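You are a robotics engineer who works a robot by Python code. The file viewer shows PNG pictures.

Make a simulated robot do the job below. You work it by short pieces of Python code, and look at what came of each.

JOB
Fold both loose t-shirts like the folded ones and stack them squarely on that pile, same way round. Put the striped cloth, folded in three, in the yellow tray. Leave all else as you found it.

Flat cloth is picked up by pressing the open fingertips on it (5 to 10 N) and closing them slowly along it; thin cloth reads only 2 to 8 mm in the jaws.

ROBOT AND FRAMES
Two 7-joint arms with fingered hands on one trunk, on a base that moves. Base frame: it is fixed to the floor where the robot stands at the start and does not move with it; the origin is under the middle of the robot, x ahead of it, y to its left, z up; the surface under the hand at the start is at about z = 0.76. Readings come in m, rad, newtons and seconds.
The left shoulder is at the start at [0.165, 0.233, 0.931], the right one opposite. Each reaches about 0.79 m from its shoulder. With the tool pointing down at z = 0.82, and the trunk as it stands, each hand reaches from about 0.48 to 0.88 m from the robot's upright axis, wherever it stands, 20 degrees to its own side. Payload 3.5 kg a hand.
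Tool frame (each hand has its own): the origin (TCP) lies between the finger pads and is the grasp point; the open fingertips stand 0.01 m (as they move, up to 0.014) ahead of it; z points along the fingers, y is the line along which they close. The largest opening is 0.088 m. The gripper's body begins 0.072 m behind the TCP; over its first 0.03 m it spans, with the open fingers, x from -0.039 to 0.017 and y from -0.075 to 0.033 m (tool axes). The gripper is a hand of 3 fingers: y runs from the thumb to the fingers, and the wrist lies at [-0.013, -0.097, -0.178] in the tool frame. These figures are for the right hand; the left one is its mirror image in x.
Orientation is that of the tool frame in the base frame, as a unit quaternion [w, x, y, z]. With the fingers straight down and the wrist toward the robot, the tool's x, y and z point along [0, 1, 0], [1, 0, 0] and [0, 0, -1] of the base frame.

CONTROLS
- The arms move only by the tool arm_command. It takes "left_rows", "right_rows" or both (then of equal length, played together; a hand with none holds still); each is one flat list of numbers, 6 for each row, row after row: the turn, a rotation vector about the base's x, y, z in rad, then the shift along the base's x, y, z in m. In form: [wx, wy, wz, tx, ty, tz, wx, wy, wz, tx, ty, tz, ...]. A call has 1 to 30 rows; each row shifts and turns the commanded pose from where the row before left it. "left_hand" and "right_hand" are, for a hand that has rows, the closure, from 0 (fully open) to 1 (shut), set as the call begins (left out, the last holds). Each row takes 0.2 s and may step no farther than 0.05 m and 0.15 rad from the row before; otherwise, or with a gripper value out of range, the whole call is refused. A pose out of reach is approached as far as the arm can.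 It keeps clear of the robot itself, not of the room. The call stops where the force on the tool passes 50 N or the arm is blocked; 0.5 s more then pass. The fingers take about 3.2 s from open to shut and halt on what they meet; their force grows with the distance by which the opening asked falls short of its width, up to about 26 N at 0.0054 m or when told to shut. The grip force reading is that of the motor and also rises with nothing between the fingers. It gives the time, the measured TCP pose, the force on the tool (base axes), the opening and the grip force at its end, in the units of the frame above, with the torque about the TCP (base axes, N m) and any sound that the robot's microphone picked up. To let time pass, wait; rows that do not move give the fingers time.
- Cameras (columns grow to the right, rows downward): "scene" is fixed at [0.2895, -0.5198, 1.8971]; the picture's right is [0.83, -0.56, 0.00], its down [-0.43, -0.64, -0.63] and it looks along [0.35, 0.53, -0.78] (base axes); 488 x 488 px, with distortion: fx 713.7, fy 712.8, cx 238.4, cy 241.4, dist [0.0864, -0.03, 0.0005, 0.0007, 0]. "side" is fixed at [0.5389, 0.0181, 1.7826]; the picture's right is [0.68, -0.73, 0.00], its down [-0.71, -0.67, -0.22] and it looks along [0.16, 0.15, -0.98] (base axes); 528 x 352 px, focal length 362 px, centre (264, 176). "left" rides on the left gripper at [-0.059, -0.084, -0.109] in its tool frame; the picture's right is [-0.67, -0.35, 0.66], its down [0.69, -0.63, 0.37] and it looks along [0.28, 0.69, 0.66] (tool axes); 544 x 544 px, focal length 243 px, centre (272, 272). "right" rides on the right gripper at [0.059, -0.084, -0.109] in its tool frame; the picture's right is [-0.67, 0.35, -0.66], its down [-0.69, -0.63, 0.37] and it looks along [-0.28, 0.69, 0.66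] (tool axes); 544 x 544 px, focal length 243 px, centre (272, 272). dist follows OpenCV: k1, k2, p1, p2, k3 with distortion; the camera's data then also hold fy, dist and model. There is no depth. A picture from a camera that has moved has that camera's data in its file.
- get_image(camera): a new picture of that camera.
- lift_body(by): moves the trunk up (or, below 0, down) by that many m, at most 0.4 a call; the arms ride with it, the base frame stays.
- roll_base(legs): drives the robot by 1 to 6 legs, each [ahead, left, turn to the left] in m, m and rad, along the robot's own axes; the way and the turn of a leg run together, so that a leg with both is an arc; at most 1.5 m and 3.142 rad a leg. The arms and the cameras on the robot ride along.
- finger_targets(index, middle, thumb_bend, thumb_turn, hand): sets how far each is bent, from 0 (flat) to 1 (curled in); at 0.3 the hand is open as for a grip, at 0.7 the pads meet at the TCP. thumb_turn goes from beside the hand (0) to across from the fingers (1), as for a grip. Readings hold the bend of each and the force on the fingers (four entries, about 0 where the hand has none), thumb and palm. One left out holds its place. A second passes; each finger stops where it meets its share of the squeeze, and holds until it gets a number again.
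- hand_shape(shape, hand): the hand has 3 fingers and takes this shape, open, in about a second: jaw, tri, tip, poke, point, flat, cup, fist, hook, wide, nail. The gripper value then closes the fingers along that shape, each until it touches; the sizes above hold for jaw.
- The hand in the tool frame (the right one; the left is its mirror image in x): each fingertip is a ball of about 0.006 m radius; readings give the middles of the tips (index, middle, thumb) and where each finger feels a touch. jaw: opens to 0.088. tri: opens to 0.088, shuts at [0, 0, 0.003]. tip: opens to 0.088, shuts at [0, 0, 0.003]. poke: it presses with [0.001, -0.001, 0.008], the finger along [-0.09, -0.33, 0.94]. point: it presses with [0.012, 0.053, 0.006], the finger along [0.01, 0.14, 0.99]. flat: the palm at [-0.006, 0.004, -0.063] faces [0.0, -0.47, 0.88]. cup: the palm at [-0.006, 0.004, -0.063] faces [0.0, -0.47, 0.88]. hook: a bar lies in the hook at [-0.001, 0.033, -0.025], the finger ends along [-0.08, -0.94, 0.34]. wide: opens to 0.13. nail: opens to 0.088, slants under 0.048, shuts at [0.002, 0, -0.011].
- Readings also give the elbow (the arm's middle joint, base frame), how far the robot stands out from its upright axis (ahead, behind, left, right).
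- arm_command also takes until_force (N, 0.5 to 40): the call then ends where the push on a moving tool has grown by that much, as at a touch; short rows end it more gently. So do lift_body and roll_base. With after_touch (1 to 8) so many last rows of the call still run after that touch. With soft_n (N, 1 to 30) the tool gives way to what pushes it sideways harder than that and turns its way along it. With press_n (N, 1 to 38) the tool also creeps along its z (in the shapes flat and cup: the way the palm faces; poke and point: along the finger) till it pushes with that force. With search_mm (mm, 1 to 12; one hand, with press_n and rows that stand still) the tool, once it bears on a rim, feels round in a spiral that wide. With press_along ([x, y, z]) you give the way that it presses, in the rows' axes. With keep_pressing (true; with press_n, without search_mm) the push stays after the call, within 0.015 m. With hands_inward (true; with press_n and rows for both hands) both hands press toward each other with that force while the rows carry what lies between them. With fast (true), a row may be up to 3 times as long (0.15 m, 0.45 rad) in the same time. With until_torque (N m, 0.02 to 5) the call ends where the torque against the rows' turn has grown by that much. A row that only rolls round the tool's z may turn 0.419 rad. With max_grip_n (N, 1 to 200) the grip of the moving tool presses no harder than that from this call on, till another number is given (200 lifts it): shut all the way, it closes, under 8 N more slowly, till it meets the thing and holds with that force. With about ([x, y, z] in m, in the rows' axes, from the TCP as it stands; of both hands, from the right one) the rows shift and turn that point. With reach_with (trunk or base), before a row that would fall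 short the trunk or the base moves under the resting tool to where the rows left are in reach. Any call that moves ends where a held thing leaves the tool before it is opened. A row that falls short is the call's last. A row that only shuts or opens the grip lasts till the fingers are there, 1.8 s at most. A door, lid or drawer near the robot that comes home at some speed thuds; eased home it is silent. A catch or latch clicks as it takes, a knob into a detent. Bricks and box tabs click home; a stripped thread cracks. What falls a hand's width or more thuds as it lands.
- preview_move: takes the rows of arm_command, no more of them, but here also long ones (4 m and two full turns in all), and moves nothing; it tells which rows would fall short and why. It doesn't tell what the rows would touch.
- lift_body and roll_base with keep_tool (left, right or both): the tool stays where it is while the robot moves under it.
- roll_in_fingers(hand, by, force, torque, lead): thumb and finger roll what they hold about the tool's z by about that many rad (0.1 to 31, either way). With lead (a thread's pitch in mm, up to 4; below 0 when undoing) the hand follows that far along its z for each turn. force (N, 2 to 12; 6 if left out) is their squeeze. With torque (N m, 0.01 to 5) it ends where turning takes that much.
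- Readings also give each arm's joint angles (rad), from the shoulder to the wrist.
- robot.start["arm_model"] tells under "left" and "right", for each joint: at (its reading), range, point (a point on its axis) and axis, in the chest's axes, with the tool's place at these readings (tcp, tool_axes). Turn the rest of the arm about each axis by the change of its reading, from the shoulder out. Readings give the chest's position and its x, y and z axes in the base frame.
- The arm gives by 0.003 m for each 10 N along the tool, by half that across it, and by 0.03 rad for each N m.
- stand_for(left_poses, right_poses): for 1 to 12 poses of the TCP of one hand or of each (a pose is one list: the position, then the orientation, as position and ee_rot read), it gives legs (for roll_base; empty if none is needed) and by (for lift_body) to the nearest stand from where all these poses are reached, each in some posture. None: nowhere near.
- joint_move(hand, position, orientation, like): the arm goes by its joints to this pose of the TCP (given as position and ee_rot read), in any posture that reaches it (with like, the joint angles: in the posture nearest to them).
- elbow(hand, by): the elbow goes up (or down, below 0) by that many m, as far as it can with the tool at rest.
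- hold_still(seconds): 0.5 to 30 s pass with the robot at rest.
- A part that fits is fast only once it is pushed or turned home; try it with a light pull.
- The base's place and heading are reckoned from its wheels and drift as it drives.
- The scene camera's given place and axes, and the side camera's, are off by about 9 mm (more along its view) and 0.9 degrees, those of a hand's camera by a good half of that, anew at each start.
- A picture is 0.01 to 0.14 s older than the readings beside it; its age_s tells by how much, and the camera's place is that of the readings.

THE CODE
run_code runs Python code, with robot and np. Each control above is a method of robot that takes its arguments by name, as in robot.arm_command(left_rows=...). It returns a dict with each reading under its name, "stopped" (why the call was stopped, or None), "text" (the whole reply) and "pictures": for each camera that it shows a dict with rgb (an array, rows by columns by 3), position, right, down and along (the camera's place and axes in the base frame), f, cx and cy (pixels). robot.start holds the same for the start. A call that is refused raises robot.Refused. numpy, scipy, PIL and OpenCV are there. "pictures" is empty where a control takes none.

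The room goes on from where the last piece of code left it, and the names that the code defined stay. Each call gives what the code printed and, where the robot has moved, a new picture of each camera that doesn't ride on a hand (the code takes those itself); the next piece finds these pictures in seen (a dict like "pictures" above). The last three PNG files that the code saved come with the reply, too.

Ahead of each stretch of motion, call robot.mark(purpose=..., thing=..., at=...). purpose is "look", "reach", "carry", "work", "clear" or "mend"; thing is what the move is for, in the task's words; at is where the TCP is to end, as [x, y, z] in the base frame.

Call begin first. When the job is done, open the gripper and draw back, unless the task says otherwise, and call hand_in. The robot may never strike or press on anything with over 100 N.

Request:
begin()

```text
The code runs in /workdir/runs/start0.
time: 0.0
left_position: [0.5187, 0.2131, 0.913]
left_ee_rot: [-0.001, 0.706, 0.708, -0.001]
left_force: [0.0, 0.0, 0.0]
left_ft_torque: [0.0, 0.0, 0.0]
left_width: 0.0878
left_grip_force: 0.1
left_shape: jaw
left_bend: [0.3, 0.3, 0.3, 0.97]
left_finger forces: [0.0, 0.0, 0.1, 0.1, 0.1, 0.1]
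left_fingertips: [[-0.0048, 0.049, 0.0028], [0.0089, 0.0501, 0.0033], [0.0003, -0.0497, 0.0018]]
left_joint angles: [1.817, 1.508, -0.707, 2.272, 2.14, -2.039, 1.883]
left_elbow: [0.326, 0.48, 0.998]
right_position: [0.5465, -0.1222, 0.9119]
right_ee_rot: [0.0, 0.706, 0.708, 0.0]
right_force: [0.0, 0.0, 0.0]
right_ft_torque: [0.0, 0.0, 0.0]
right_width: 0.0876
right_grip_force: 0.1
right_shape: jaw
right_bend: [0.3, 0.3, 0.3, 0.97]
right_finger forces: [0.1, 0.0, 0.0, 0.0, 0.0, 0.1]
right_fingertips: [[0.0058, 0.0493, 0.0025], [-0.01, 0.0493, 0.003], [-0.0001, -0.0499, 0.0005]]
right_joint angles: [2.32, 1.271, -1.302, 2.142, -2.292, 1.845, -2.323]
right_elbow: [0.374, -0.412, 1.061]
trunk travel left (down, up): [-0.039, 0.415]
robot x, y, heading: [-0.0001, 0.0012, 0.0]
stands out: [0.61, 0.25, 0.55, 0.47]
chest position: [0.1064, 0.0003, 0.9335]
chest axes: [[0.898, -0.0002, -0.44], [0.0, 1.0, -0.0004], [0.44, 0.0003, 0.898]]
at 0 s; pictures: scene, side
```

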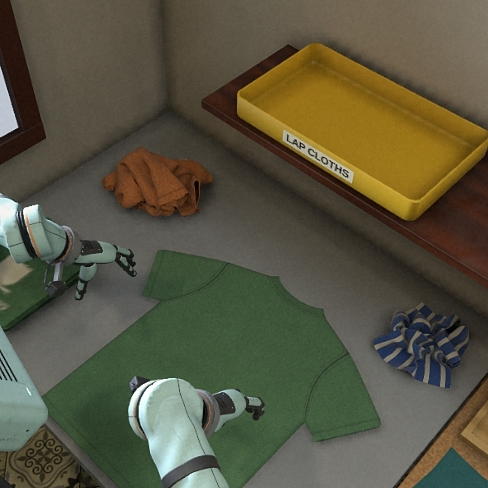

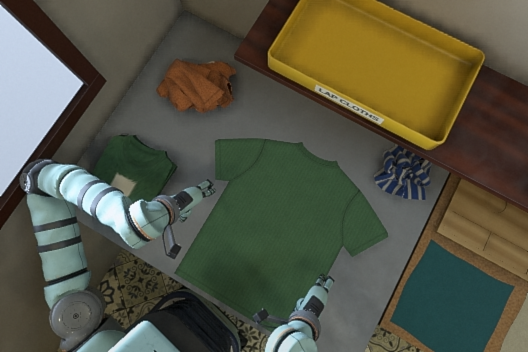

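```python
import numpy as np, cv2
from PIL import Image
print(robot.start.keys())
print({k:(v.keys()) for k,v in robot.start['pictures'].items()})
P={}
for c in ['scene','side','left','right']:
    r=robot.get_image(camera=c)
    p=r['pictures'][c]; P[c]=p
    print(c,{k:v for k,v in p.items() if k!='rgb'})
    im=Image.fromarray(p['rgb']); im.resize((im.width*2,im.height*2),Image.LANCZOS).save(f'{c}0.png')
print(robot.start['arm_model'])
import os; print(os.getcwd())
```

```text
dict_keys(['stopped', 'text', 'time', 'left_position', 'left_ee_rot', 'left_force', 'left_ft_torque', 'left_width', 'left_grip_force', 'left_shape', 'left_bend', 'left_finger forces', 'left_fingertips', 'left_joint angles', 'left_elbow', 'right_position', 'right_ee_rot', 'right_force', 'right_ft_torque', 'right_width', 'right_grip_force', 'right_shape', 'right_bend', 'right_finger forces', 'right_fingertips', 'right_joint angles', 'right_elbow', 'trunk travel left (down, up)', 'robot x, y, heading', 'stands out', 'chest position', 'chest axes', 'pictures', 'arm_model'])
{'scene': dict_keys(['position', 'right', 'down', 'along', 'f', 'cx', 'cy', 'fy', 'dist', 'model', 'age_s', 'rgb']), 'right': dict_keys(['position', 'right', 'down', 'along', 'f', 'cx', 'cy', 'age_s', 'rgb']), 'left': dict_keys(['position', 'right', 'down', 'along', 'f', 'cx', 'cy', 'age_s', 'rgb']), 'side': dict_keys(['position', 'right', 'down', 'along', 'f', 'cx', 'cy', 'age_s', 'rgb'])}
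scene {'position': array([ 0.2895, -0.5198,  1.8971]), 'right': array([ 0.8318, -0.5551,  0.    ]), 'down': array([-0.4302, -0.6447, -0.6318]), 'along': array([ 0.3507,  0.5256, -0.7751]), 'f': 713.7, 'cx': 238.4, 'cy': 241.4, 'fy': 712.8, 'dist': array([ 0.0864, -0.03  ,  0.0005,  0.0007,  0.    ]), 'model': 'radial', 'age_s': 0.043}
side {'position': array([0.5389, 0.0181, 1.7826]), 'right': array([ 0.6847, -0.7288,  0.    ]), 'down': array([-0.7109, -0.6678, -0.2205]), 'along': array([ 0.1607,  0.151 , -0.9754]), 'f': 362.3, 'cx': 264.0, 'cy': 176.0, 'age_s': 0.02}
left {'position': array([0.4347, 0.1545, 1.0228]), 'right': array([-0.3493, -0.6698, -0.6554]), 'down': array([-0.6293,  0.6859, -0.3656]), 'along': array([ 0.6943,  0.2846, -0.661 ]), 'f': 243.1, 'cx': 272.0, 'cy': 272.0, 'age_s': 0.023}
right {'position': array([ 0.4627, -0.064 ,  1.0205]), 'right': array([ 0.3498, -0.6691,  0.6557]), 'down': array([-0.6277, -0.687 , -0.3662]), 'along': array([ 0.6955, -0.2834, -0.6603]), 'f': 243.1, 'cx': 272.0, 'cy': 272.0, 'age_s': 0.016}
{'left': {'at': [1.81741, 1.50849, -0.70668, 2.27242, 2.13908, -2.03872, 1.88234], 'range': [[-1.15192, 2.96706], [-0.40143, 2.56563], [-2.56563, 2.56563], [0.03491, 2.51327], [-2.86234, 2.86234], [-2.86234, 2.86234], [-3.00197, 3.00197]], 'point': [[0.0348, 0.1727, -0.0003], [0.054, 0.2327, 0.0234], [0.0848, 0.3111, 0.0561], [0.1684, 0.4801, 0.1547], [0.1911, 0.4054, 0.2104], [0.2075, 0.225, 0.2809], [0.2566, 0.225, 0.2562]], 'axis': [[0.0017, -0.9552, -0.2958], [-0.2489, -0.2869, 0.9251], [-0.3417, -0.8677, -0.3611], [0.8508, -0.1224, -0.511], [-0.0844, 0.928, -0.3628], [-0.8173, 0.2644, -0.512], [-0.8935, -0.0006, 0.449]], 'slides': [False, False, False, False, False, False, False], 'tcp': [0.3732, 0.2124, 0.1645], 'tool_axes': [[-0.001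, 1.0, -0.0005], [0.8963, 0.0011, 0.4434], [0.4434, 0.0, -0.8963]]}, 'right': {'at': [2.32024, 1.2706, -1.30149, 2.14117, -2.29214, 1.84534, -2.32373], 'range': [[-1.15192, 2.96706], [-0.40143, 2.56563], [-2.56563, 2.56563], [0.03491, 2.51327], [-2.86234, 2.86234], [-2.86234, 2.86234], [-3.00197, 3.00197]], 'point': [[0.0348, -0.1733, -0.0005], [0.0493, -0.2308, 0.0316], [0.0863, -0.2918, 0.087], [0.1843, -0.4127, 0.232], [0.2109, -0.3275, 0.2671], [0.233, -0.136, 0.292], [0.2821, -0.1358, 0.2673]], 'axis': [[-0.0014, -0.9554, 0.2952], [0.6849, -0.216, -0.6958], [0.4103, -0.6748, 0.6134], [-0.8204, 0.0205, 0.5714], [0.1135, 0.9853, 0.1278], [0.1616, 0.5915, -0.79], [0.8939, 0.0027, -0.4482]], 'slides': [False, False, False, False, False, False, False], 'tcp': [0.3987, -0.1228, 0.1757], 'tool_axes': [[-0.0039, 1.0, -0.0017], [0.8959, 0.0042, 0.4442], [0.4442, 0.0003, -0.8959]]}}
/workdir/runs/start0
at 0 s; pictures: side0.png, left0.png, right0.png
```

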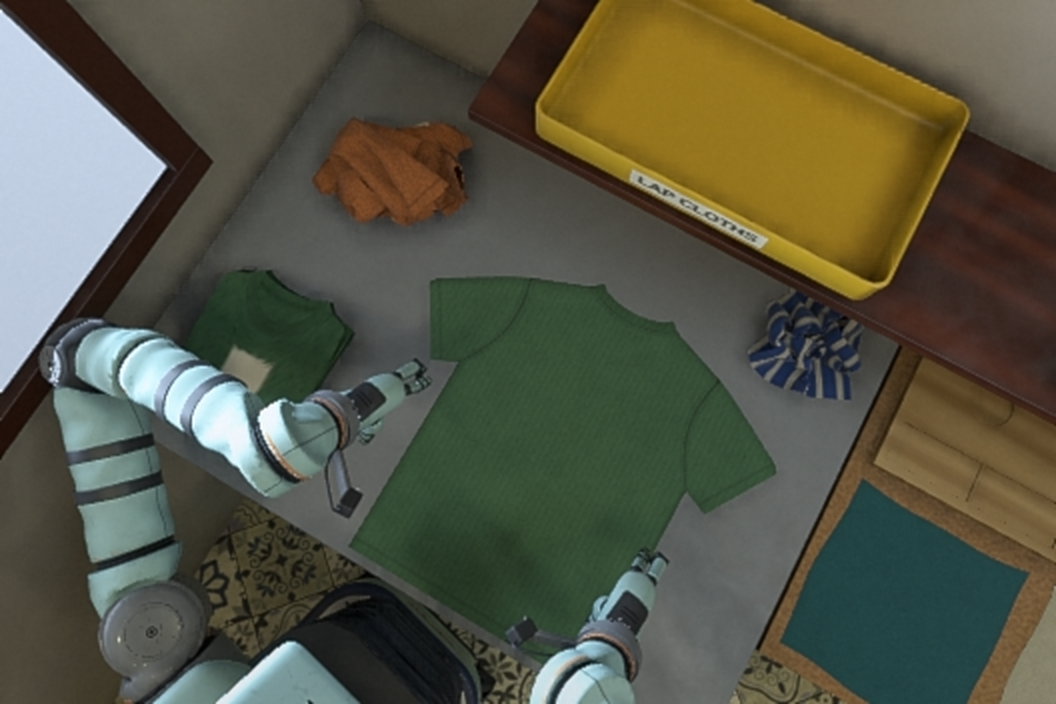

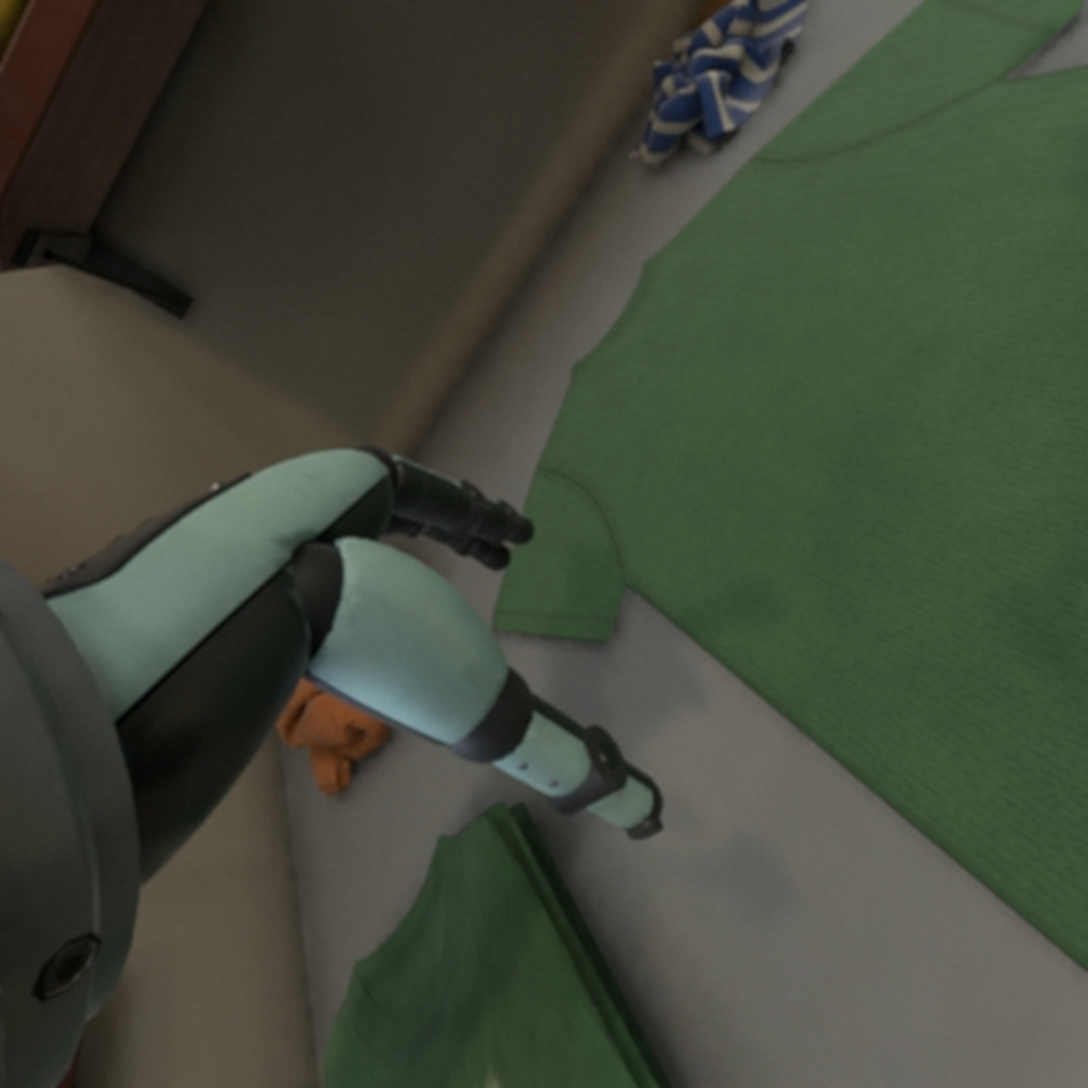

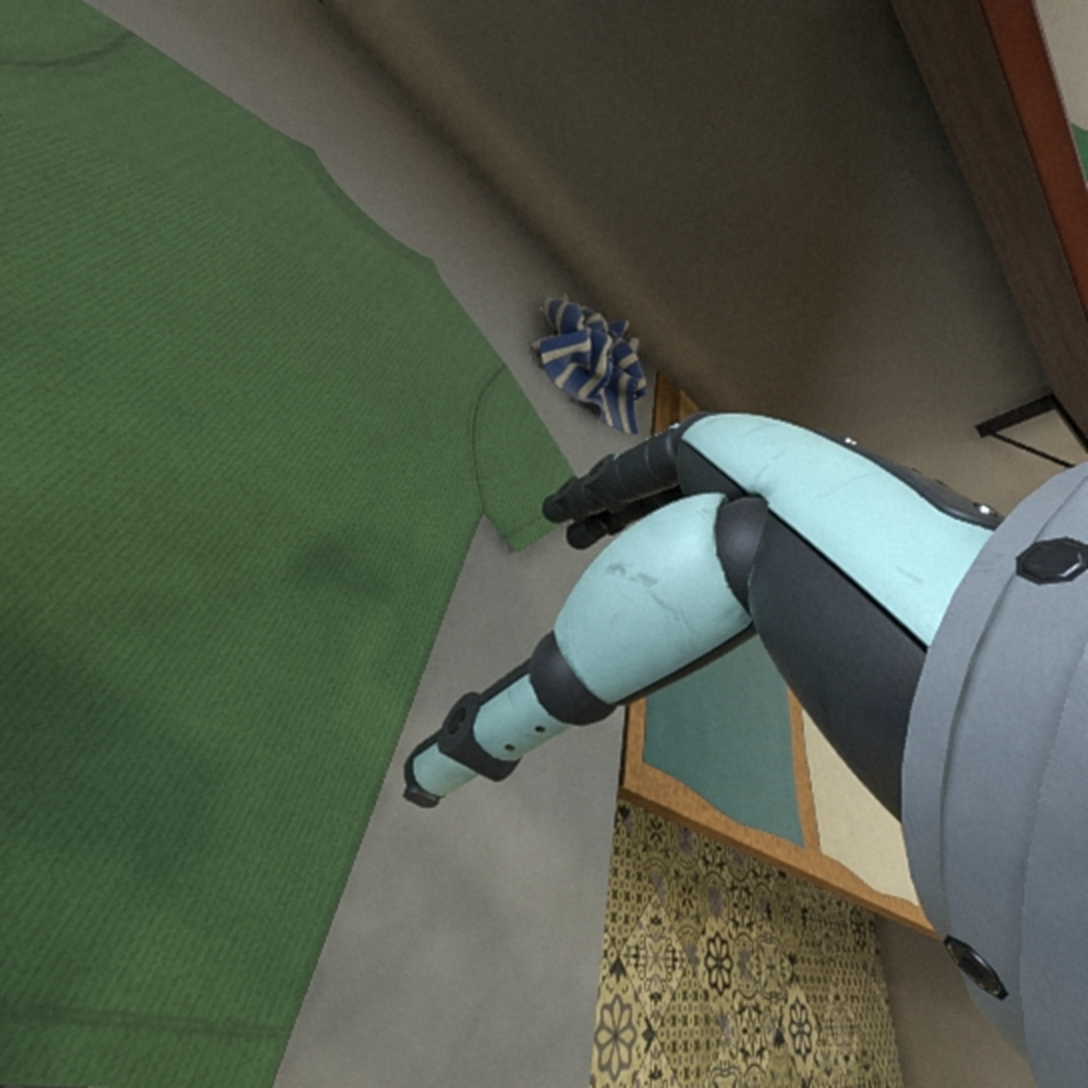

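```python
from PIL import ImageDraw
def proj(p, X):
    X=np.asarray(X,float); d=X-p['position']
    x=d@p['right']; y=d@p['down']; z=d@p['along']
    x=x/z; y=y/z
    if 'dist' in p:
        k1,k2,p1,p2,k3=p['dist']; r2=x*x+y*y
        s=1+k1*r2+k2*r2*r2+k3*r2**3
        x,y=x*s+2*p1*x*y+p2*(r2+2*x*x), y*s+p1*(r2+2*y*y)+2*p2*x*y
    u=p['f']*x+p['cx']; v=p.get('fy',p['f'])*y+p['cy']
    u=np.where(z>0.01,u,-1e4); v=np.where(z>0.01,v,-1e4)
    return np.stack([u,v],-1)
def ray(p,uv):
    u,v=uv
    x=(u-p['cx'])/p['f']; y=(v-p['cy'])/p.get('fy',p['f'])
    if 'dist' in p:
        K=np.array([[p['f'],0,p['cx']],[0,p['fy'],p['cy']],[0,0,1]])
        x,y=cv2.undistortPoints(np.array([[[u,v]]],float),K,np.array(p['dist']))[0,0]
    d=x*p['right']+y*p['down']+p['along']
    return d/np.linalg.norm(d)
def back(p,uv,z=0.76):
    d=ray(p,uv); t=(z-p['position'][2])/d[2]
    return p['position']+t*d
def tri(obs):
    A=np.zeros((3,3)); b=np.zeros(3)
    for p,uv in obs:
        d=ray(p,uv); M=np.eye(3)-np.outer(d,d); A+=M; b+=M@p['position']
    X=np.linalg.solve(A,b)
    res=[np.linalg.norm(np.cross(X-p['position'],ray(p,uv))) for p,uv in obs]
    return X,res
def ortho(p,xr=(0.25,1.2),yr=(-0.6,0.85),z=0.76,s=700,grid=0.1,name=None,gain=1.0,pts=None):
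    W=int((yr[1]-yr[0])*s); H=int((xr[1]-xr[0])*s)
    ys=yr[1]-(np.arange(W)+.5)/s; xs=xr[1]-(np.arange(H)+.5)/s
    Y,X=np.meshgrid(ys,xs)
    uv=proj(p,np.stack([X,Y,np.full_like(X,z)],-1)).astype(np.float32)
    im=cv2.remap(p['rgb'],uv[...,0],uv[...,1],cv2.INTER_CUBIC)
    im=np.clip(im.astype(float)*gain,0,255).astype(np.uint8)
    im=Image.fromarray(im); d=ImageDraw.Draw(im,'RGBA')
    if grid:
        for x in np.arange(np.ceil(xr[0]/grid)*grid,xr[1],grid):
            r=(xr[1]-x)*s; d.line([(0,r),(W,r)],fill=(255,255,255,50)); d.text((2,r-11),f'{x:.2f}',fill=(255,255,0,255))
        for y in np.arange(np.ceil(yr[0]/grid)*grid,yr[1],grid):
            c=(yr[1]-y)*s; d.line([(c,0),(c,H)],fill=(255,255,255,50)); d.text((c+2,2),f'{y:.2f}',fill=(255,255,0,255))
    if pts is not None:
        for q in pts:
            c=(yr[1]-q[1])*s; r=(xr[1]-q[0])*s
            d.ellipse([c-3,r-3,c+3,r+3],outline=(255,0,0,255))
    if name: im.save(name)
    return im
def crop(p,box,k=4,name=None,gain=1.0):
    im=Image.fromarray(np.clip(p['rgb']*float(gain),0,255).astype(np.uint8)).crop(box)
    im=im.resize((im.width*k,im.height*k),Image.BICUBIC)
    if name: im.save(name)
    return im
ortho(P['scene'],name='o1.png',gain=1.4); ortho(P['side'],name='o2.png',gain=1.4)
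crop(P['side'],(70,110,200,220),8,'c1.png',1.8)
```

```text
at 0 s; pictures: o1.png, o2.png, c1.png
```

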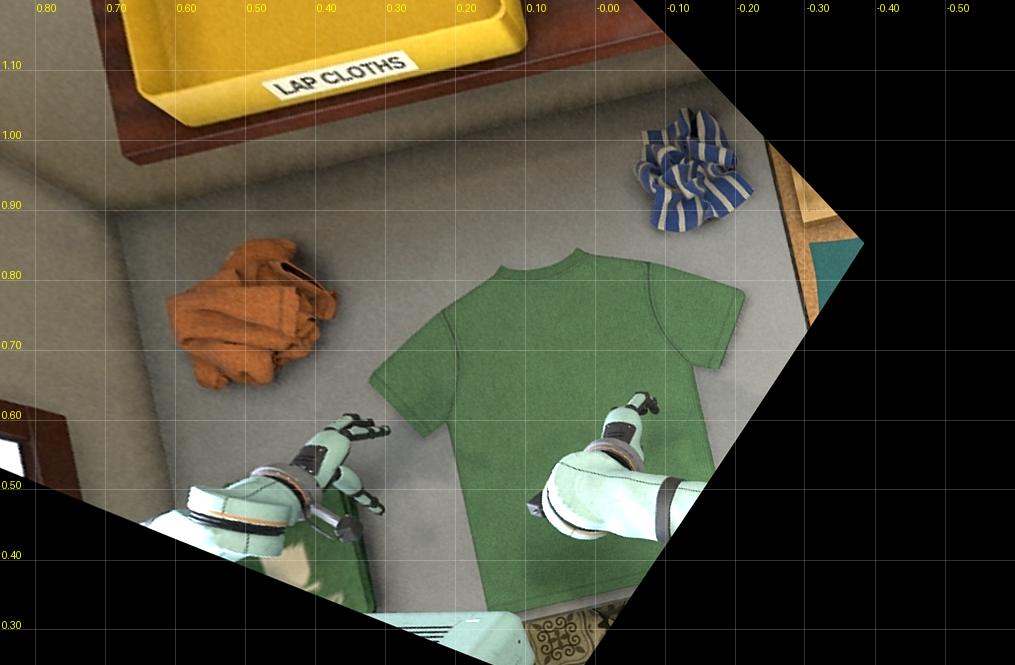

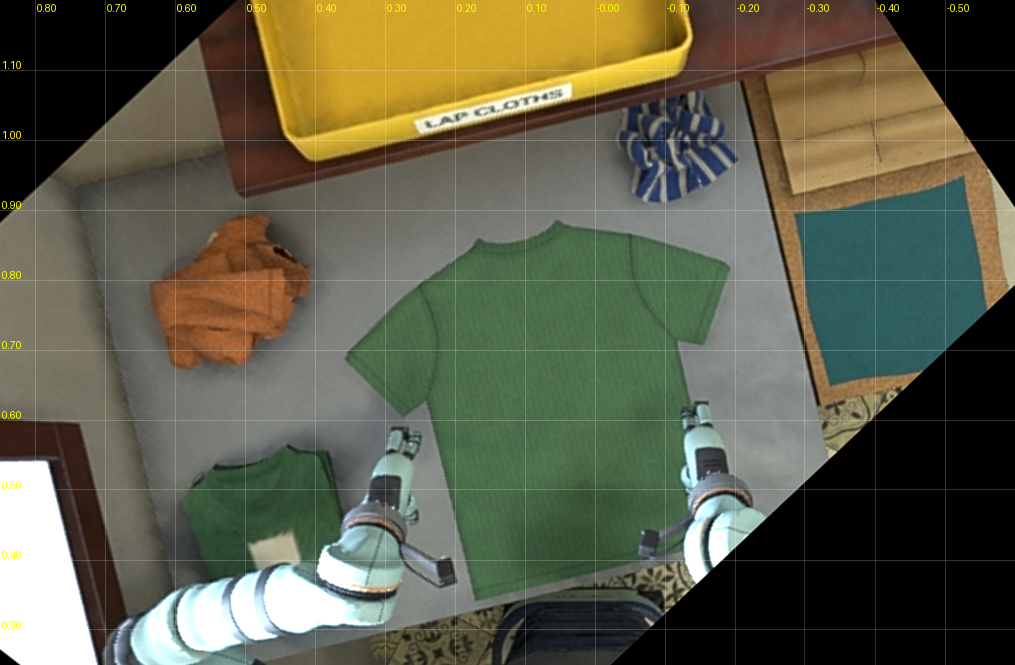

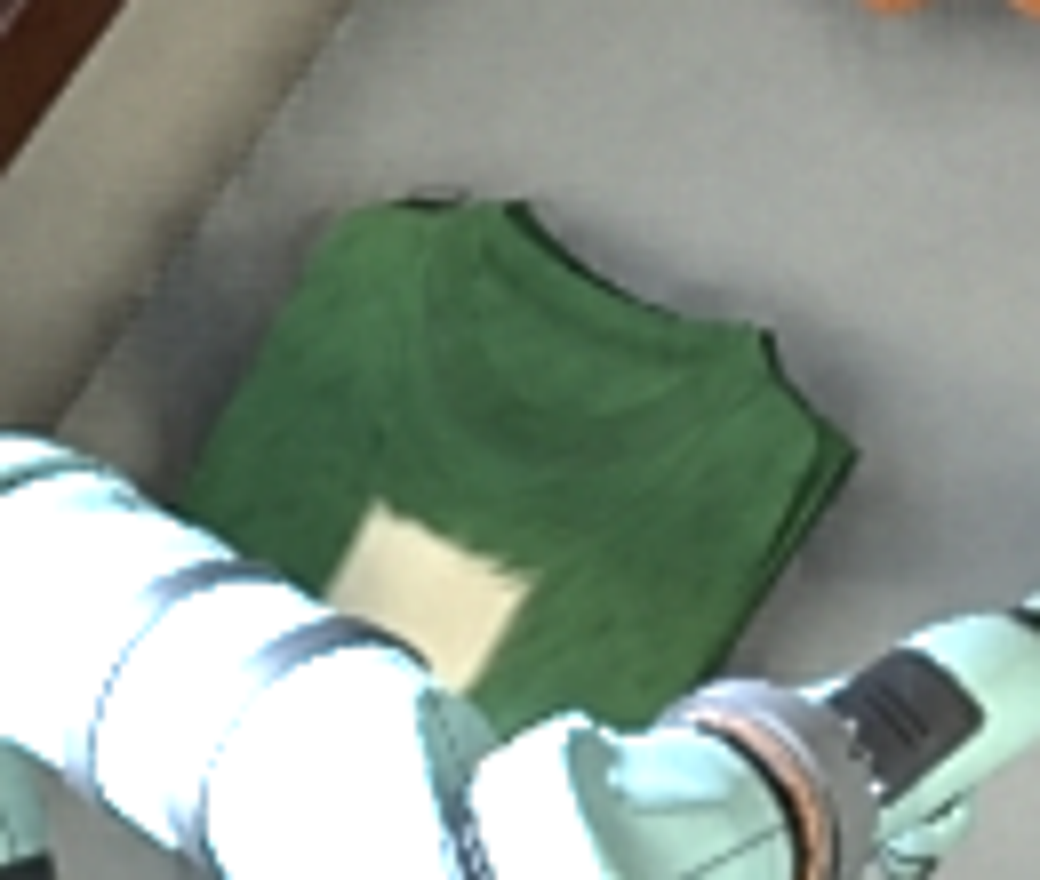

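```python
def cropg(p,box,k=4,name=None,gain=1.0,step=10,pts=None):
    im=crop(p,box,k,None,gain); d=ImageDraw.Draw(im,'RGBA')
    for u in range((box[0]//step+1)*step,box[2],step):
        x=(u-box[0]+.5)*k; d.line([(x,0),(x,im.height)],fill=(255,255,255,28)); d.text((x+1,1),str(u),fill=(255,255,0,255))
    for v in range((box[1]//step+1)*step,box[3],step):
        y=(v-box[1]+.5)*k; d.line([(0,y),(im.width,y)],fill=(255,255,255,28)); d.text((1,y+1),str(v),fill=(255,255,0,255))
    if pts is not None:
        for q in pts:
            x=(q[0]-box[0]+.5)*k; y=(q[1]-box[1]+.5)*k
            d.ellipse([x-3,y-3,x+3,y+3],outline=(255,0,0,255))
    if name: im.save(name)
    return im
from scipy.spatial.transform import Rotation as Rot
def Rq(q): return Rot.from_quat([q[1],q[2],q[3],q[0]]).as_matrix()
def tips(r,h): return np.array(r[h+'_position'])+np.array(r[h+'_fingertips'])@Rq(r[h+'_ee_rot']).T
T0=np.vstack([tips(robot.start,'left'),tips(robot.start,'right')])
cropg(P['scene'],(30,220,400,460),4,'c1.png',1.5,20,proj(P['scene'],T0))
cropg(P['side'],(160,120,400,330),6,'c2.png',1.5,20,proj(P['side'],T0))
cropg(P['scene'],(150,20,488,300),4,'c3.png',1.5,20)
print(proj(P['scene'],T0),proj(P['side'],T0))
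```

```text
[[139.20908614 261.14481749]
 [135.99792075 255.90994156]
 [ 86.16920635 284.49555847]
 [258.74170653 394.53003568]
 [264.76640525 402.6986181 ]
 [205.25122153 431.80989533]] [[215.25505833 194.3553562 ]
 [211.62305012 190.29948754]
 [184.66006054 222.52849531]
 [322.99317944 280.23181926]
 [328.11374382 285.05871179]
 [296.38941534 315.33130291]]
at 0 s; pictures: c1.png, c2.png, c3.png
```

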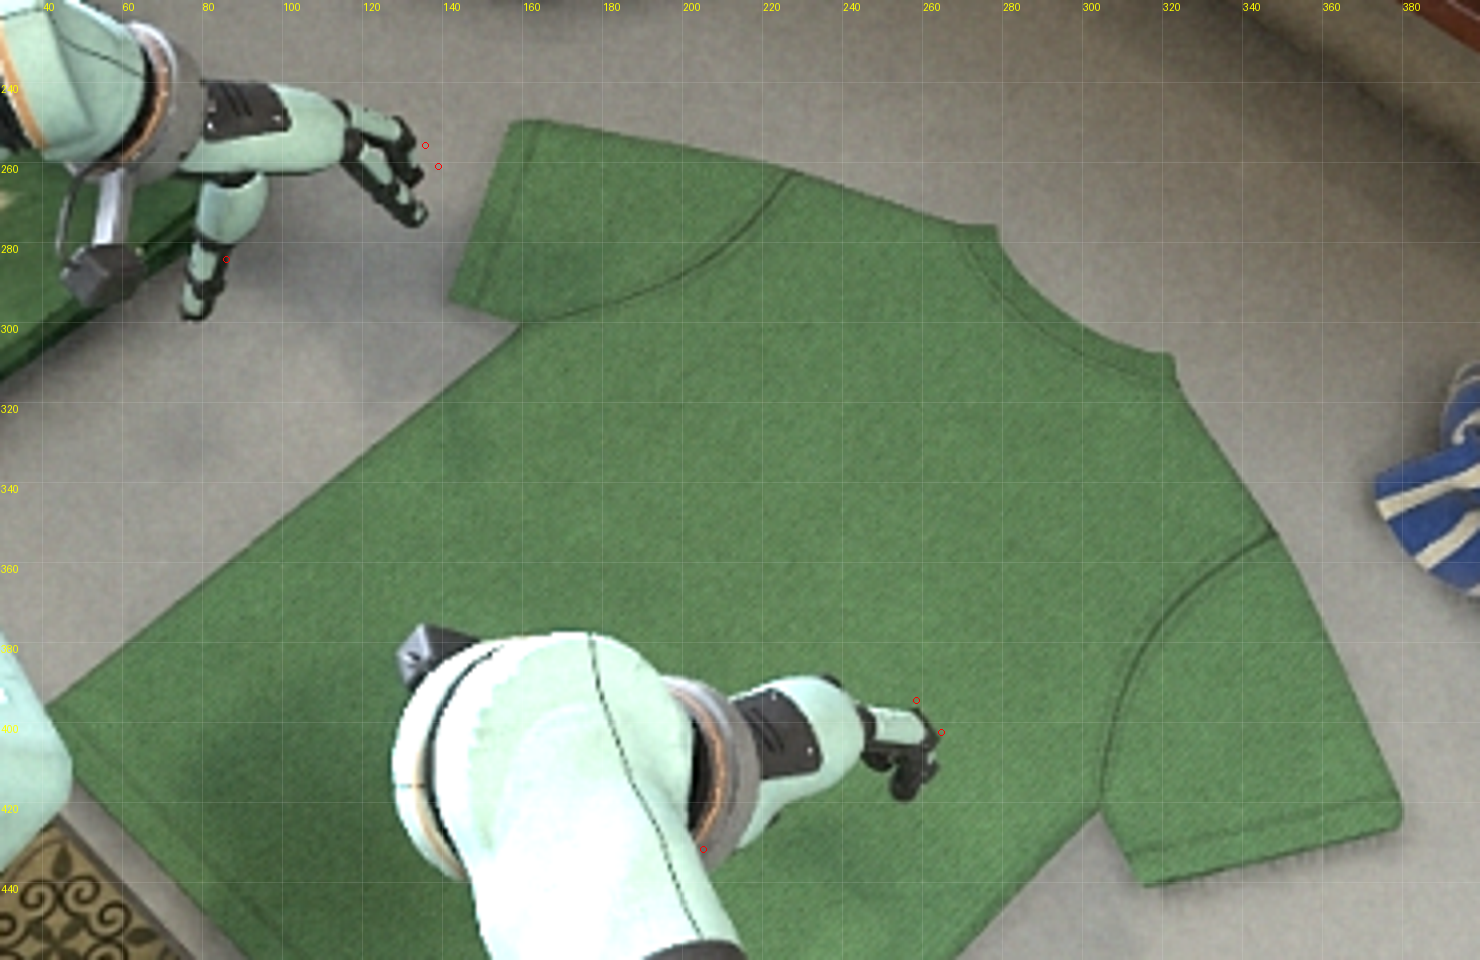

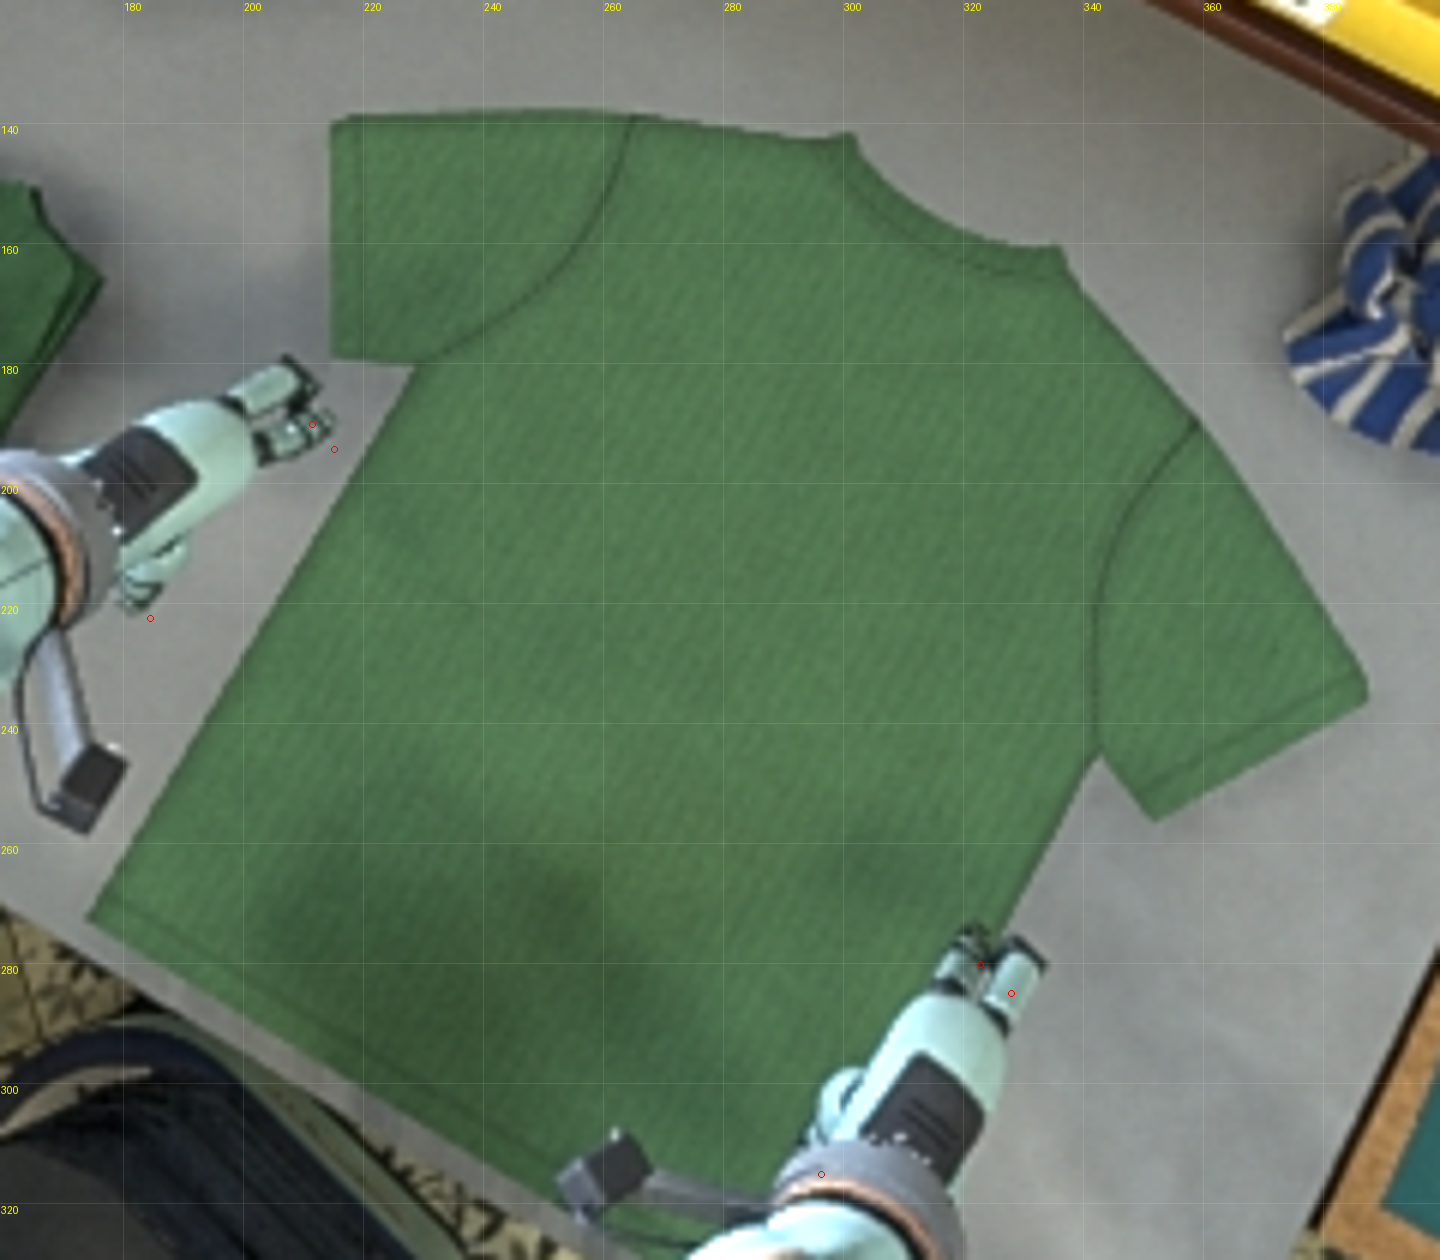

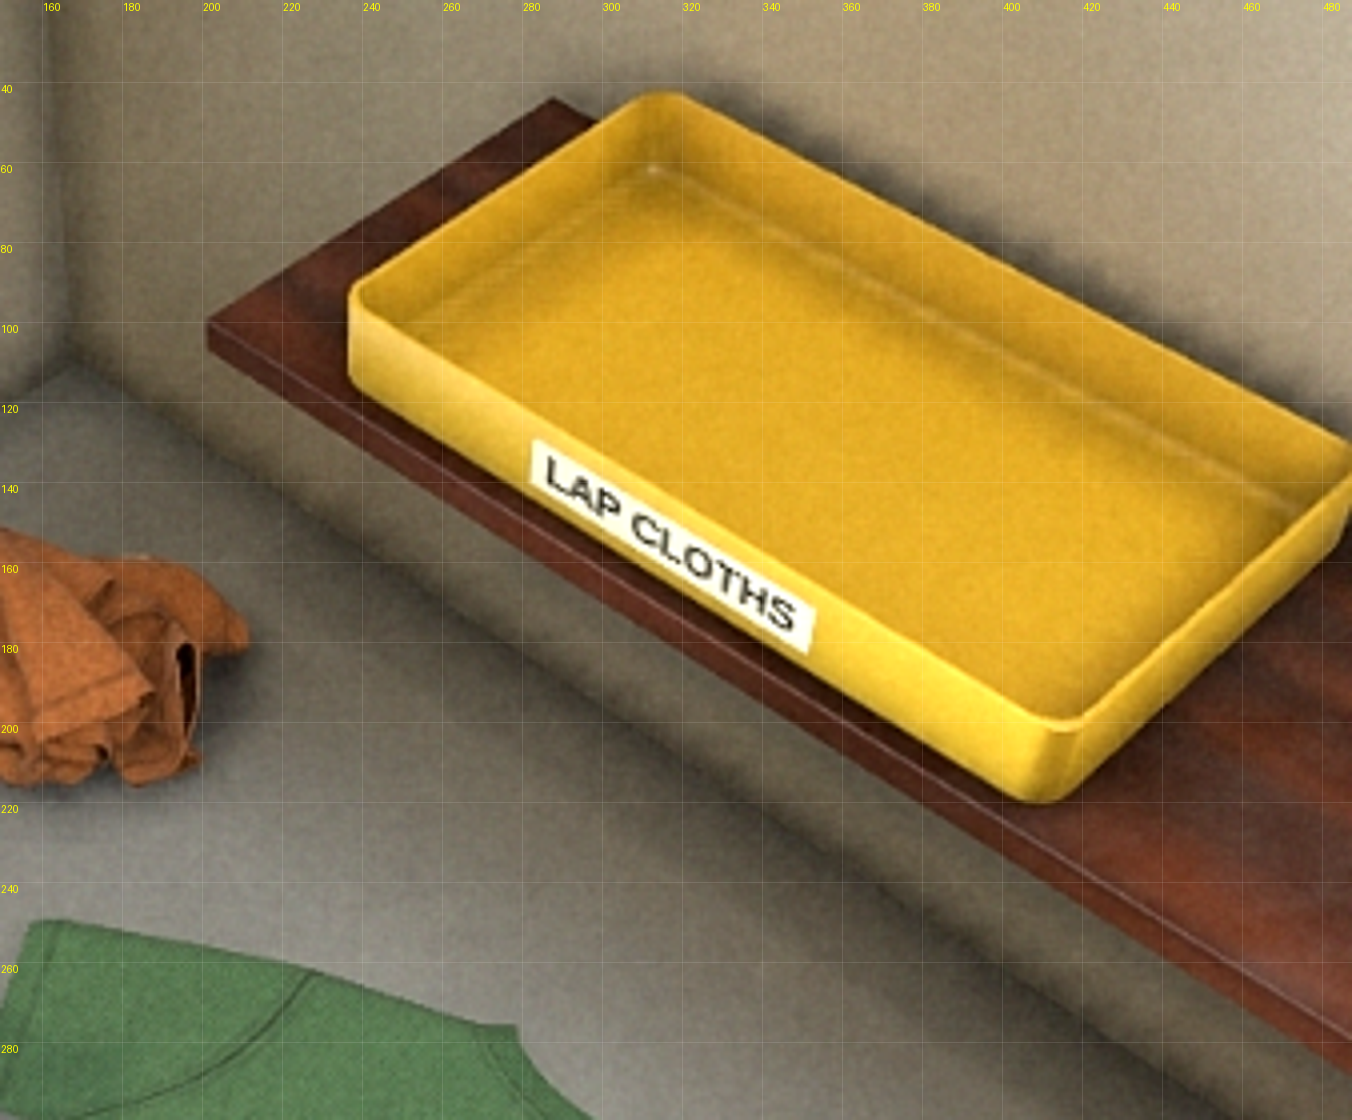

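```python
from scipy.optimize import least_squares
h=lambda x,y:(x/2-.5,y/2-.5)
OBS={'scene':dict(A=(157.5,249.8),B=(141.8,294.3),C=(160,300.3),D=(227.8,262.3),E=(278.5,276),F=(322.8,308),G=(348.8,352.8),H=(380.3,425),I=(315.8,441.3),J=(304.8,422),
   sh=(201.3,99.3),l1=(282.5,129),l2=(353.3,171.5),l3=(351.3,183),l4=(282,140)),
 'side':dict(A=(214.8,139.5),B=(214.7,179),C=(228.8,180.5),D=(265,138.7),E=(301.8,141.7),F=(336.2,160.5),G=(359.3,190),H=(387.8,235.3),I=(352,256.5),J=(342.8,245.3),
   sh=h(469,110),l1=h(632,171),l2=h(769,238),l3=h(761,249),l4=h(629,182)),
 'left':dict(A=h(493,630),B=h(612,642),C=h(627,587),D=h(540,467),E=h(574,366),F=h(645,262),G=h(755,157),J=h(1005,78)),
 'right':dict(D=h(132,32),E=h(315,149),F=h(433,260),G=h(505,364),I=h(512,553),J=h(484,513))}
KN=[('scene',T0[0],(133.8,272.5),1.5),('scene',T0[2],(78.5,297),1.5),('scene',T0[4],(255.5,416.5),1.5),
    ('side',T0[2],(182,219),1.5),('side',T0[0],(212.5,190),2),('side',T0[3],(322,277),2.5),
    ('left',T0[2],h(647,825),2),('left',T0[0],h(520,530),2),('left',T0[1],h(497,556),2),
    ('right',T0[5],h(420,792),2),('right',T0[3],h(556,509),2),('right',T0[4],h(579,535),2)]
cams=['scene','side','left','right']
def adj(p,x):
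    q=dict(p); M=np.array([p['right'],p['down'],p['along']]).T
    M2=M@Rot.from_rotvec(x[:3]).as_matrix()
    q['right'],q['down'],q['along']=M2.T; q['position']=p['position']+M@x[3:6]
    return q
names=list(OBS['scene'].keys())
X0=np.array([tri([(P[c],OBS[c][n]) for c in cams if n in OBS[c]])[0] for n in names])
def res(x):
    r=[]; C={c:adj(P[c],x[6*i:6*i+6]) for i,c in enumerate(cams)}
    X=x[25:].reshape(-1,3); zt=x[24]
    for i,c in enumerate(cams):
        s=1 if i<2 else .55
        r+=list(x[6*i:6*i+3]/(0.011*s))+list(x[6*i+3:6*i+6]/(np.array([.006,.006,.012])*s))
        for n,uv in OBS[c].items(): r+=list((proj(C[c],X[names.index(n)])-uv)/0.8)
    for c,Xk,uv,s in KN: r+=list((proj(C[c],Xk)-uv)/s)
    for j,n in enumerate(names):
        if n.isupper(): r.append((X[j,2]-zt)/0.001)
    r.append((zt-0.763)/0.005)
    return np.array(r)
sol=least_squares(res,np.r_[np.zeros(24),0.763,X0.ravel()])
np.set_printoptions(precision=4,suppress=True,linewidth=150)
print(sol.cost,sol.x[:24].reshape(4,6),sol.x[24])
CAL={c:sol.x[6*i:6*i+6] for i,c in enumerate(cams)}
for n,X in zip(names,sol.x[25:].reshape(-1,3)): print(n,X)
C={c:adj(P[c],CAL[c]) for c in cams}
for c,Xk,uv,s in KN: print(c,proj(C[c],Xk)-uv)
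ortho(C['scene'],name='o1.png',gain=1.4); ortho(C['side'],name='o2.png',gain=1.4)
ortho(C['left'],name='o3.png',gain=1.6)
```

```text
26.965950704505985 [[ 0.0159  0.0132 -0.0139 -0.0031 -0.0036  0.0002]
 [-0.0079  0.004   0.0047  0.0035  0.0023  0.0091]
 [ 0.0011  0.002  -0.0032 -0.0008 -0.0011  0.0066]
 [-0.0046 -0.0056 -0.006   0.0062  0.0052  0.0072]] 0.760443981318482
A [0.6853 0.343  0.7604]
B [0.6033 0.2592 0.7606]
C [0.6268 0.2292 0.7606]
D [0.788  0.2355 0.7604]
E [0.8556 0.1512 0.7603]
F [0.8811 0.0428 0.7604]
G [ 0.8583 -0.0631  0.761 ]
H [ 0.8144 -0.2015  0.7604]
I [ 0.7034 -0.1645  0.7601]
J [ 0.7109 -0.1271  0.7601]
sh [0.7881 0.3245 1.1172]
l1 [0.832  0.1528 1.1561]
l2 [0.8662 0.0193 1.1557]
l3 [0.865  0.0179 1.1331]
l4 [0.8325 0.1525 1.1332]
scene [-2.9309  0.7459]
scene [-1.394  -0.8981]
scene [-0.4077  1.0467]
side [-0.8793  0.577 ]
side [-0.5752  0.9811]
side [-1.0092 -0.0589]
left [-0.9684 -2.6579]
left [1.1413 1.6777]
left [0.4868 0.8111]
right [ 1.3593 -1.2303]
right [-0.5708 -0.0846]
right [1.7306 2.4698]
at 0 s; pictures: o1.png, o2.png, o3.png
```

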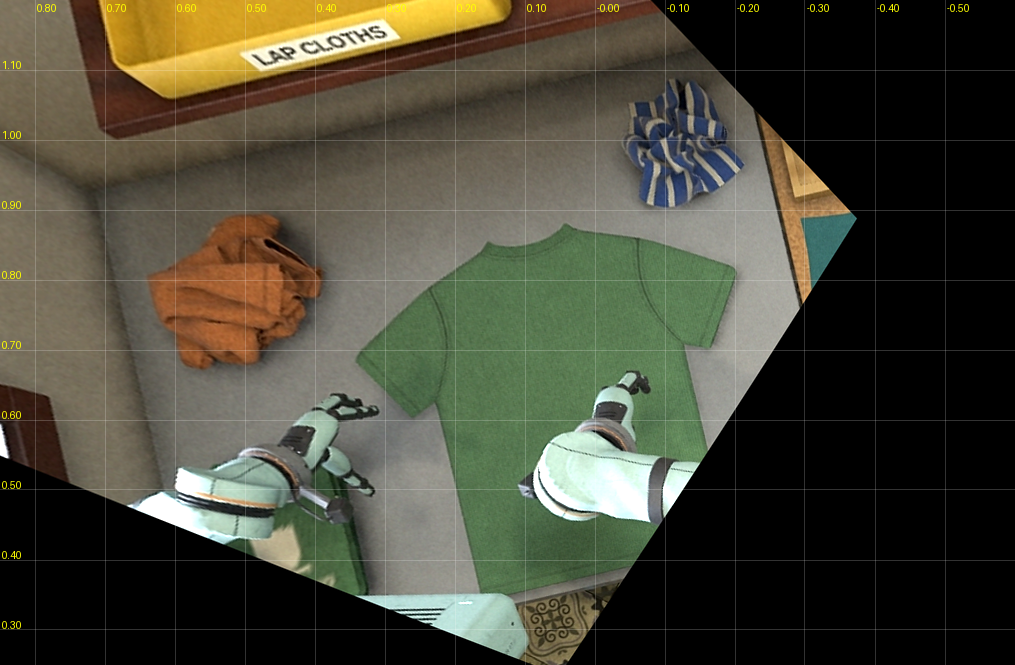

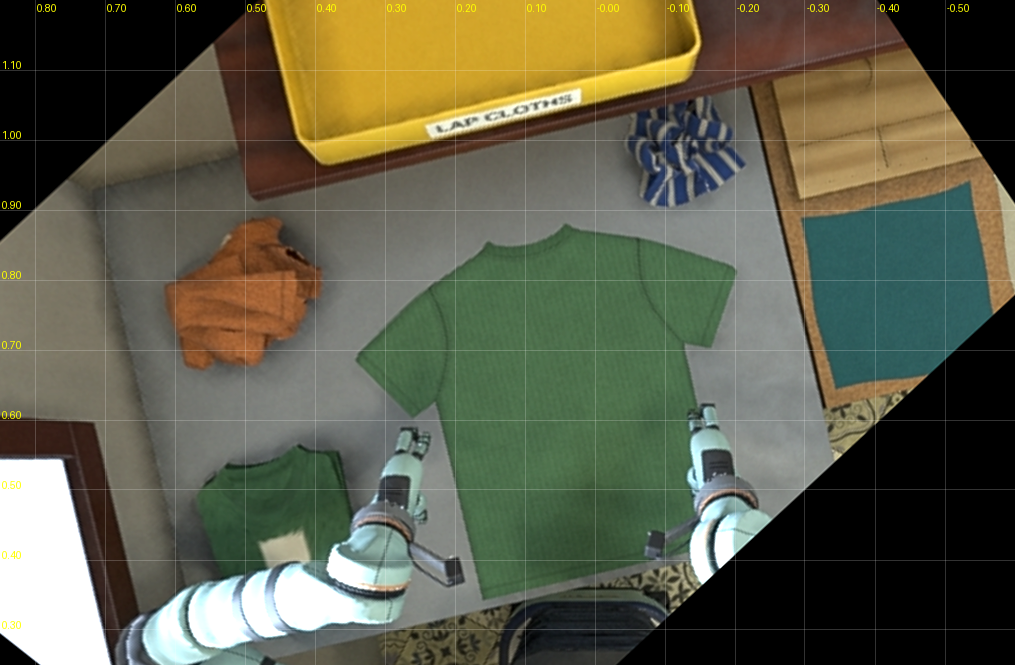

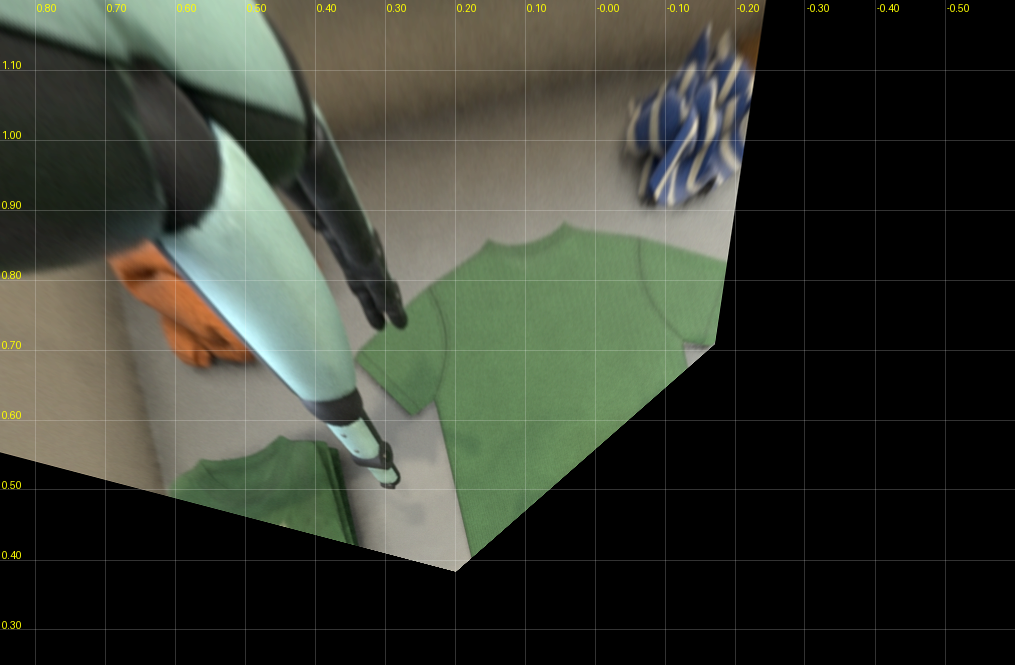

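```python
TH=np.radians(13.25)
RT=Rot.from_rotvec([0,0,TH]).as_matrix()
def W(u,v,z): return RT@np.array([u,v,z],float)
def U(X): return np.asarray(X,float)@RT
def tcam(p):
    q=dict(p)
    for k in ['position','right','down','along']: q[k]=U(p[k])
    return q
def getc(c):
    return tcam(adj(robot.get_image(camera=c)['pictures'][c],CAL[c]))
CT={c:tcam(C[c]) for c in cams}
CT0=dict(CT)
def look(xr=(0.28,1.12),yr=(-0.55,0.55),s=900,which=('side','scene'),z=0.762,gain=1.5,pts=None,grid=0.05):
    for c in which:
        CT[c]=getc(c); ortho(CT[c],xr,yr,z,s,grid,f'o_{c}.png',gain,pts)
def ori(yaw,pitch=0,roll=0):
    """table frame, deg. yaw: heading of tool y; pitch>0: fingers point forward along heading; roll>0: fingers point to the left of heading"""
    R0=np.array([[0,1,0],[1,0,0],[0,0,-1]],float).T
    return Rot.from_euler('z',yaw,degrees=True).as_matrix()@Rot.from_euler('x',roll,degrees=True).as_matrix()@Rot.from_euler('y',-pitch,degrees=True).as_matrix()@R0
def rx(a): return Rot.from_euler('x',a,degrees=True).as_matrix()
def ry(a): return Rot.from_euler('y',a,degrees=True).as_matrix()
def rz(a): return Rot.from_euler('z',a,degrees=True).as_matrix()
S=dict(robot.start)
def pose(h): return U(S[h+'_position']), RT.T@Rq(S[h+'_ee_rot'])
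def quat(R):
    q=Rot.from_matrix(RT@R).as_quat(); return [q[3],q[0],q[1],q[2]]
def rows_of(h,path,start=None):
    p,R=start or pose(h); out=[]
    for q,Q in path:
        q=np.asarray(q,float)
        out+=list(RT@Rot.from_matrix(Q@R.T).as_rotvec())+list(RT@(q-p)); p,R=q,Q
    return [float(x) for x in out]
def prev(L=None,R=None):
    k={}
    if L: k['left_rows']=rows_of('left',L)
    if R: k['right_rows']=rows_of('right',R)
    try: return robot.preview_move(**k)['text']
    except robot.Refused as e: return 'REFUSED '+str(e)
ortho(CT['side'],(0.28,1.12),(-0.55,0.55),0.762,1000,0.05,'o1.png',1.5)
ortho(CT['scene'],(0.28,1.12),(-0.55,0.55),0.762,1000,0.05,'o2.png',1.5)
print(pose('left'),pose('right'))
print(prev(L=[((0.40,-0.27,0.85),ori(-45)),((0.40,-0.27,0.77),ori(-45))],R=[((0.72,-0.35,0.85),ori(0)),((0.72,-0.35,0.77),ori(0))]))
print(prev(L=[((0.40,-0.27,0.85),ori(-90)),((0.40,-0.27,0.77),ori(-90))],R=[((0.72,-0.35,0.85),ori(60)),((0.72,-0.35,0.77),ori(60))]))
print(prev(L=[((0.40,-0.27,0.85),ori(0)),((0.40,-0.27,0.77),ori(0))],R=[((0.72,-0.35,0.85),ori(0)),((0.72,-0.35,0.77),ori(0))]))
```

```text
(array([0.5537, 0.0885, 0.913 ]), array([[ 0.2264,  0.974 , -0.0028],
       [ 0.974 , -0.2264,  0.0006],
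       [ 0.    , -0.0028, -1.    ]])) (array([ 0.5039, -0.2442,  0.9119]), array([[ 0.2264,  0.974 ,  0.    ],
       [ 0.974 , -0.2264,  0.    ],
       [ 0.    ,  0.    , -1.    ]]))
every row is in reach
left fingertips at the last pose, as now bent (base frame): [[0.489, -0.202, 0.77], [0.497, -0.19, 0.769], [0.408, -0.145, 0.771]]
right fingertips at the last pose, as now bent (base frame): [[0.827, -0.16, 0.77], [0.831, -0.173, 0.769], [0.731, -0.188, 0.77]]
right hand would fall short: row 1, 2 (row 1: joint 7 at its end (1 is at the shoulder); short by 0.143 m and 0.733 rad; no clear posture reaches the last pose from here; it does with the base 0.1 m ahead and 0.0 to the left; it does with the tool turned by [0.244, -0.454, 0.0] rad about the base axes; with reach_with the robot looks for a place from which the rows are in reach)
left fingertips at the last pose, as now bent (base frame): [[0.456, -0.22, 0.77], [0.47, -0.218, 0.769], [0.439, -0.123, 0.771]]
right fingertips at the last pose, as now bent (base frame): [[0.789, -0.128, 0.77], [0.803, -0.131, 0.769], [0.766, -0.224, 0.77]]
left hand would fall short: row 2 (row 2: the arm would meet the robot's body; short by 0.07 m and 0.0 rad; another posture of the arm reaches the last pose; with reach_with the robot looks for a place from which the rows are in reach)
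left fingertips at the last pose, as now bent (base frame): [[0.499, -0.165, 0.77], [0.497, -0.151, 0.769], [0.401, -0.183, 0.771]]
right fingertips at the last pose, as now bent (base frame): [[0.827, -0.16, 0.77], [0.831, -0.173, 0.769], [0.731, -0.188, 0.77]]
at 0 s; pictures: scene, side, o1.png, o2.png
```

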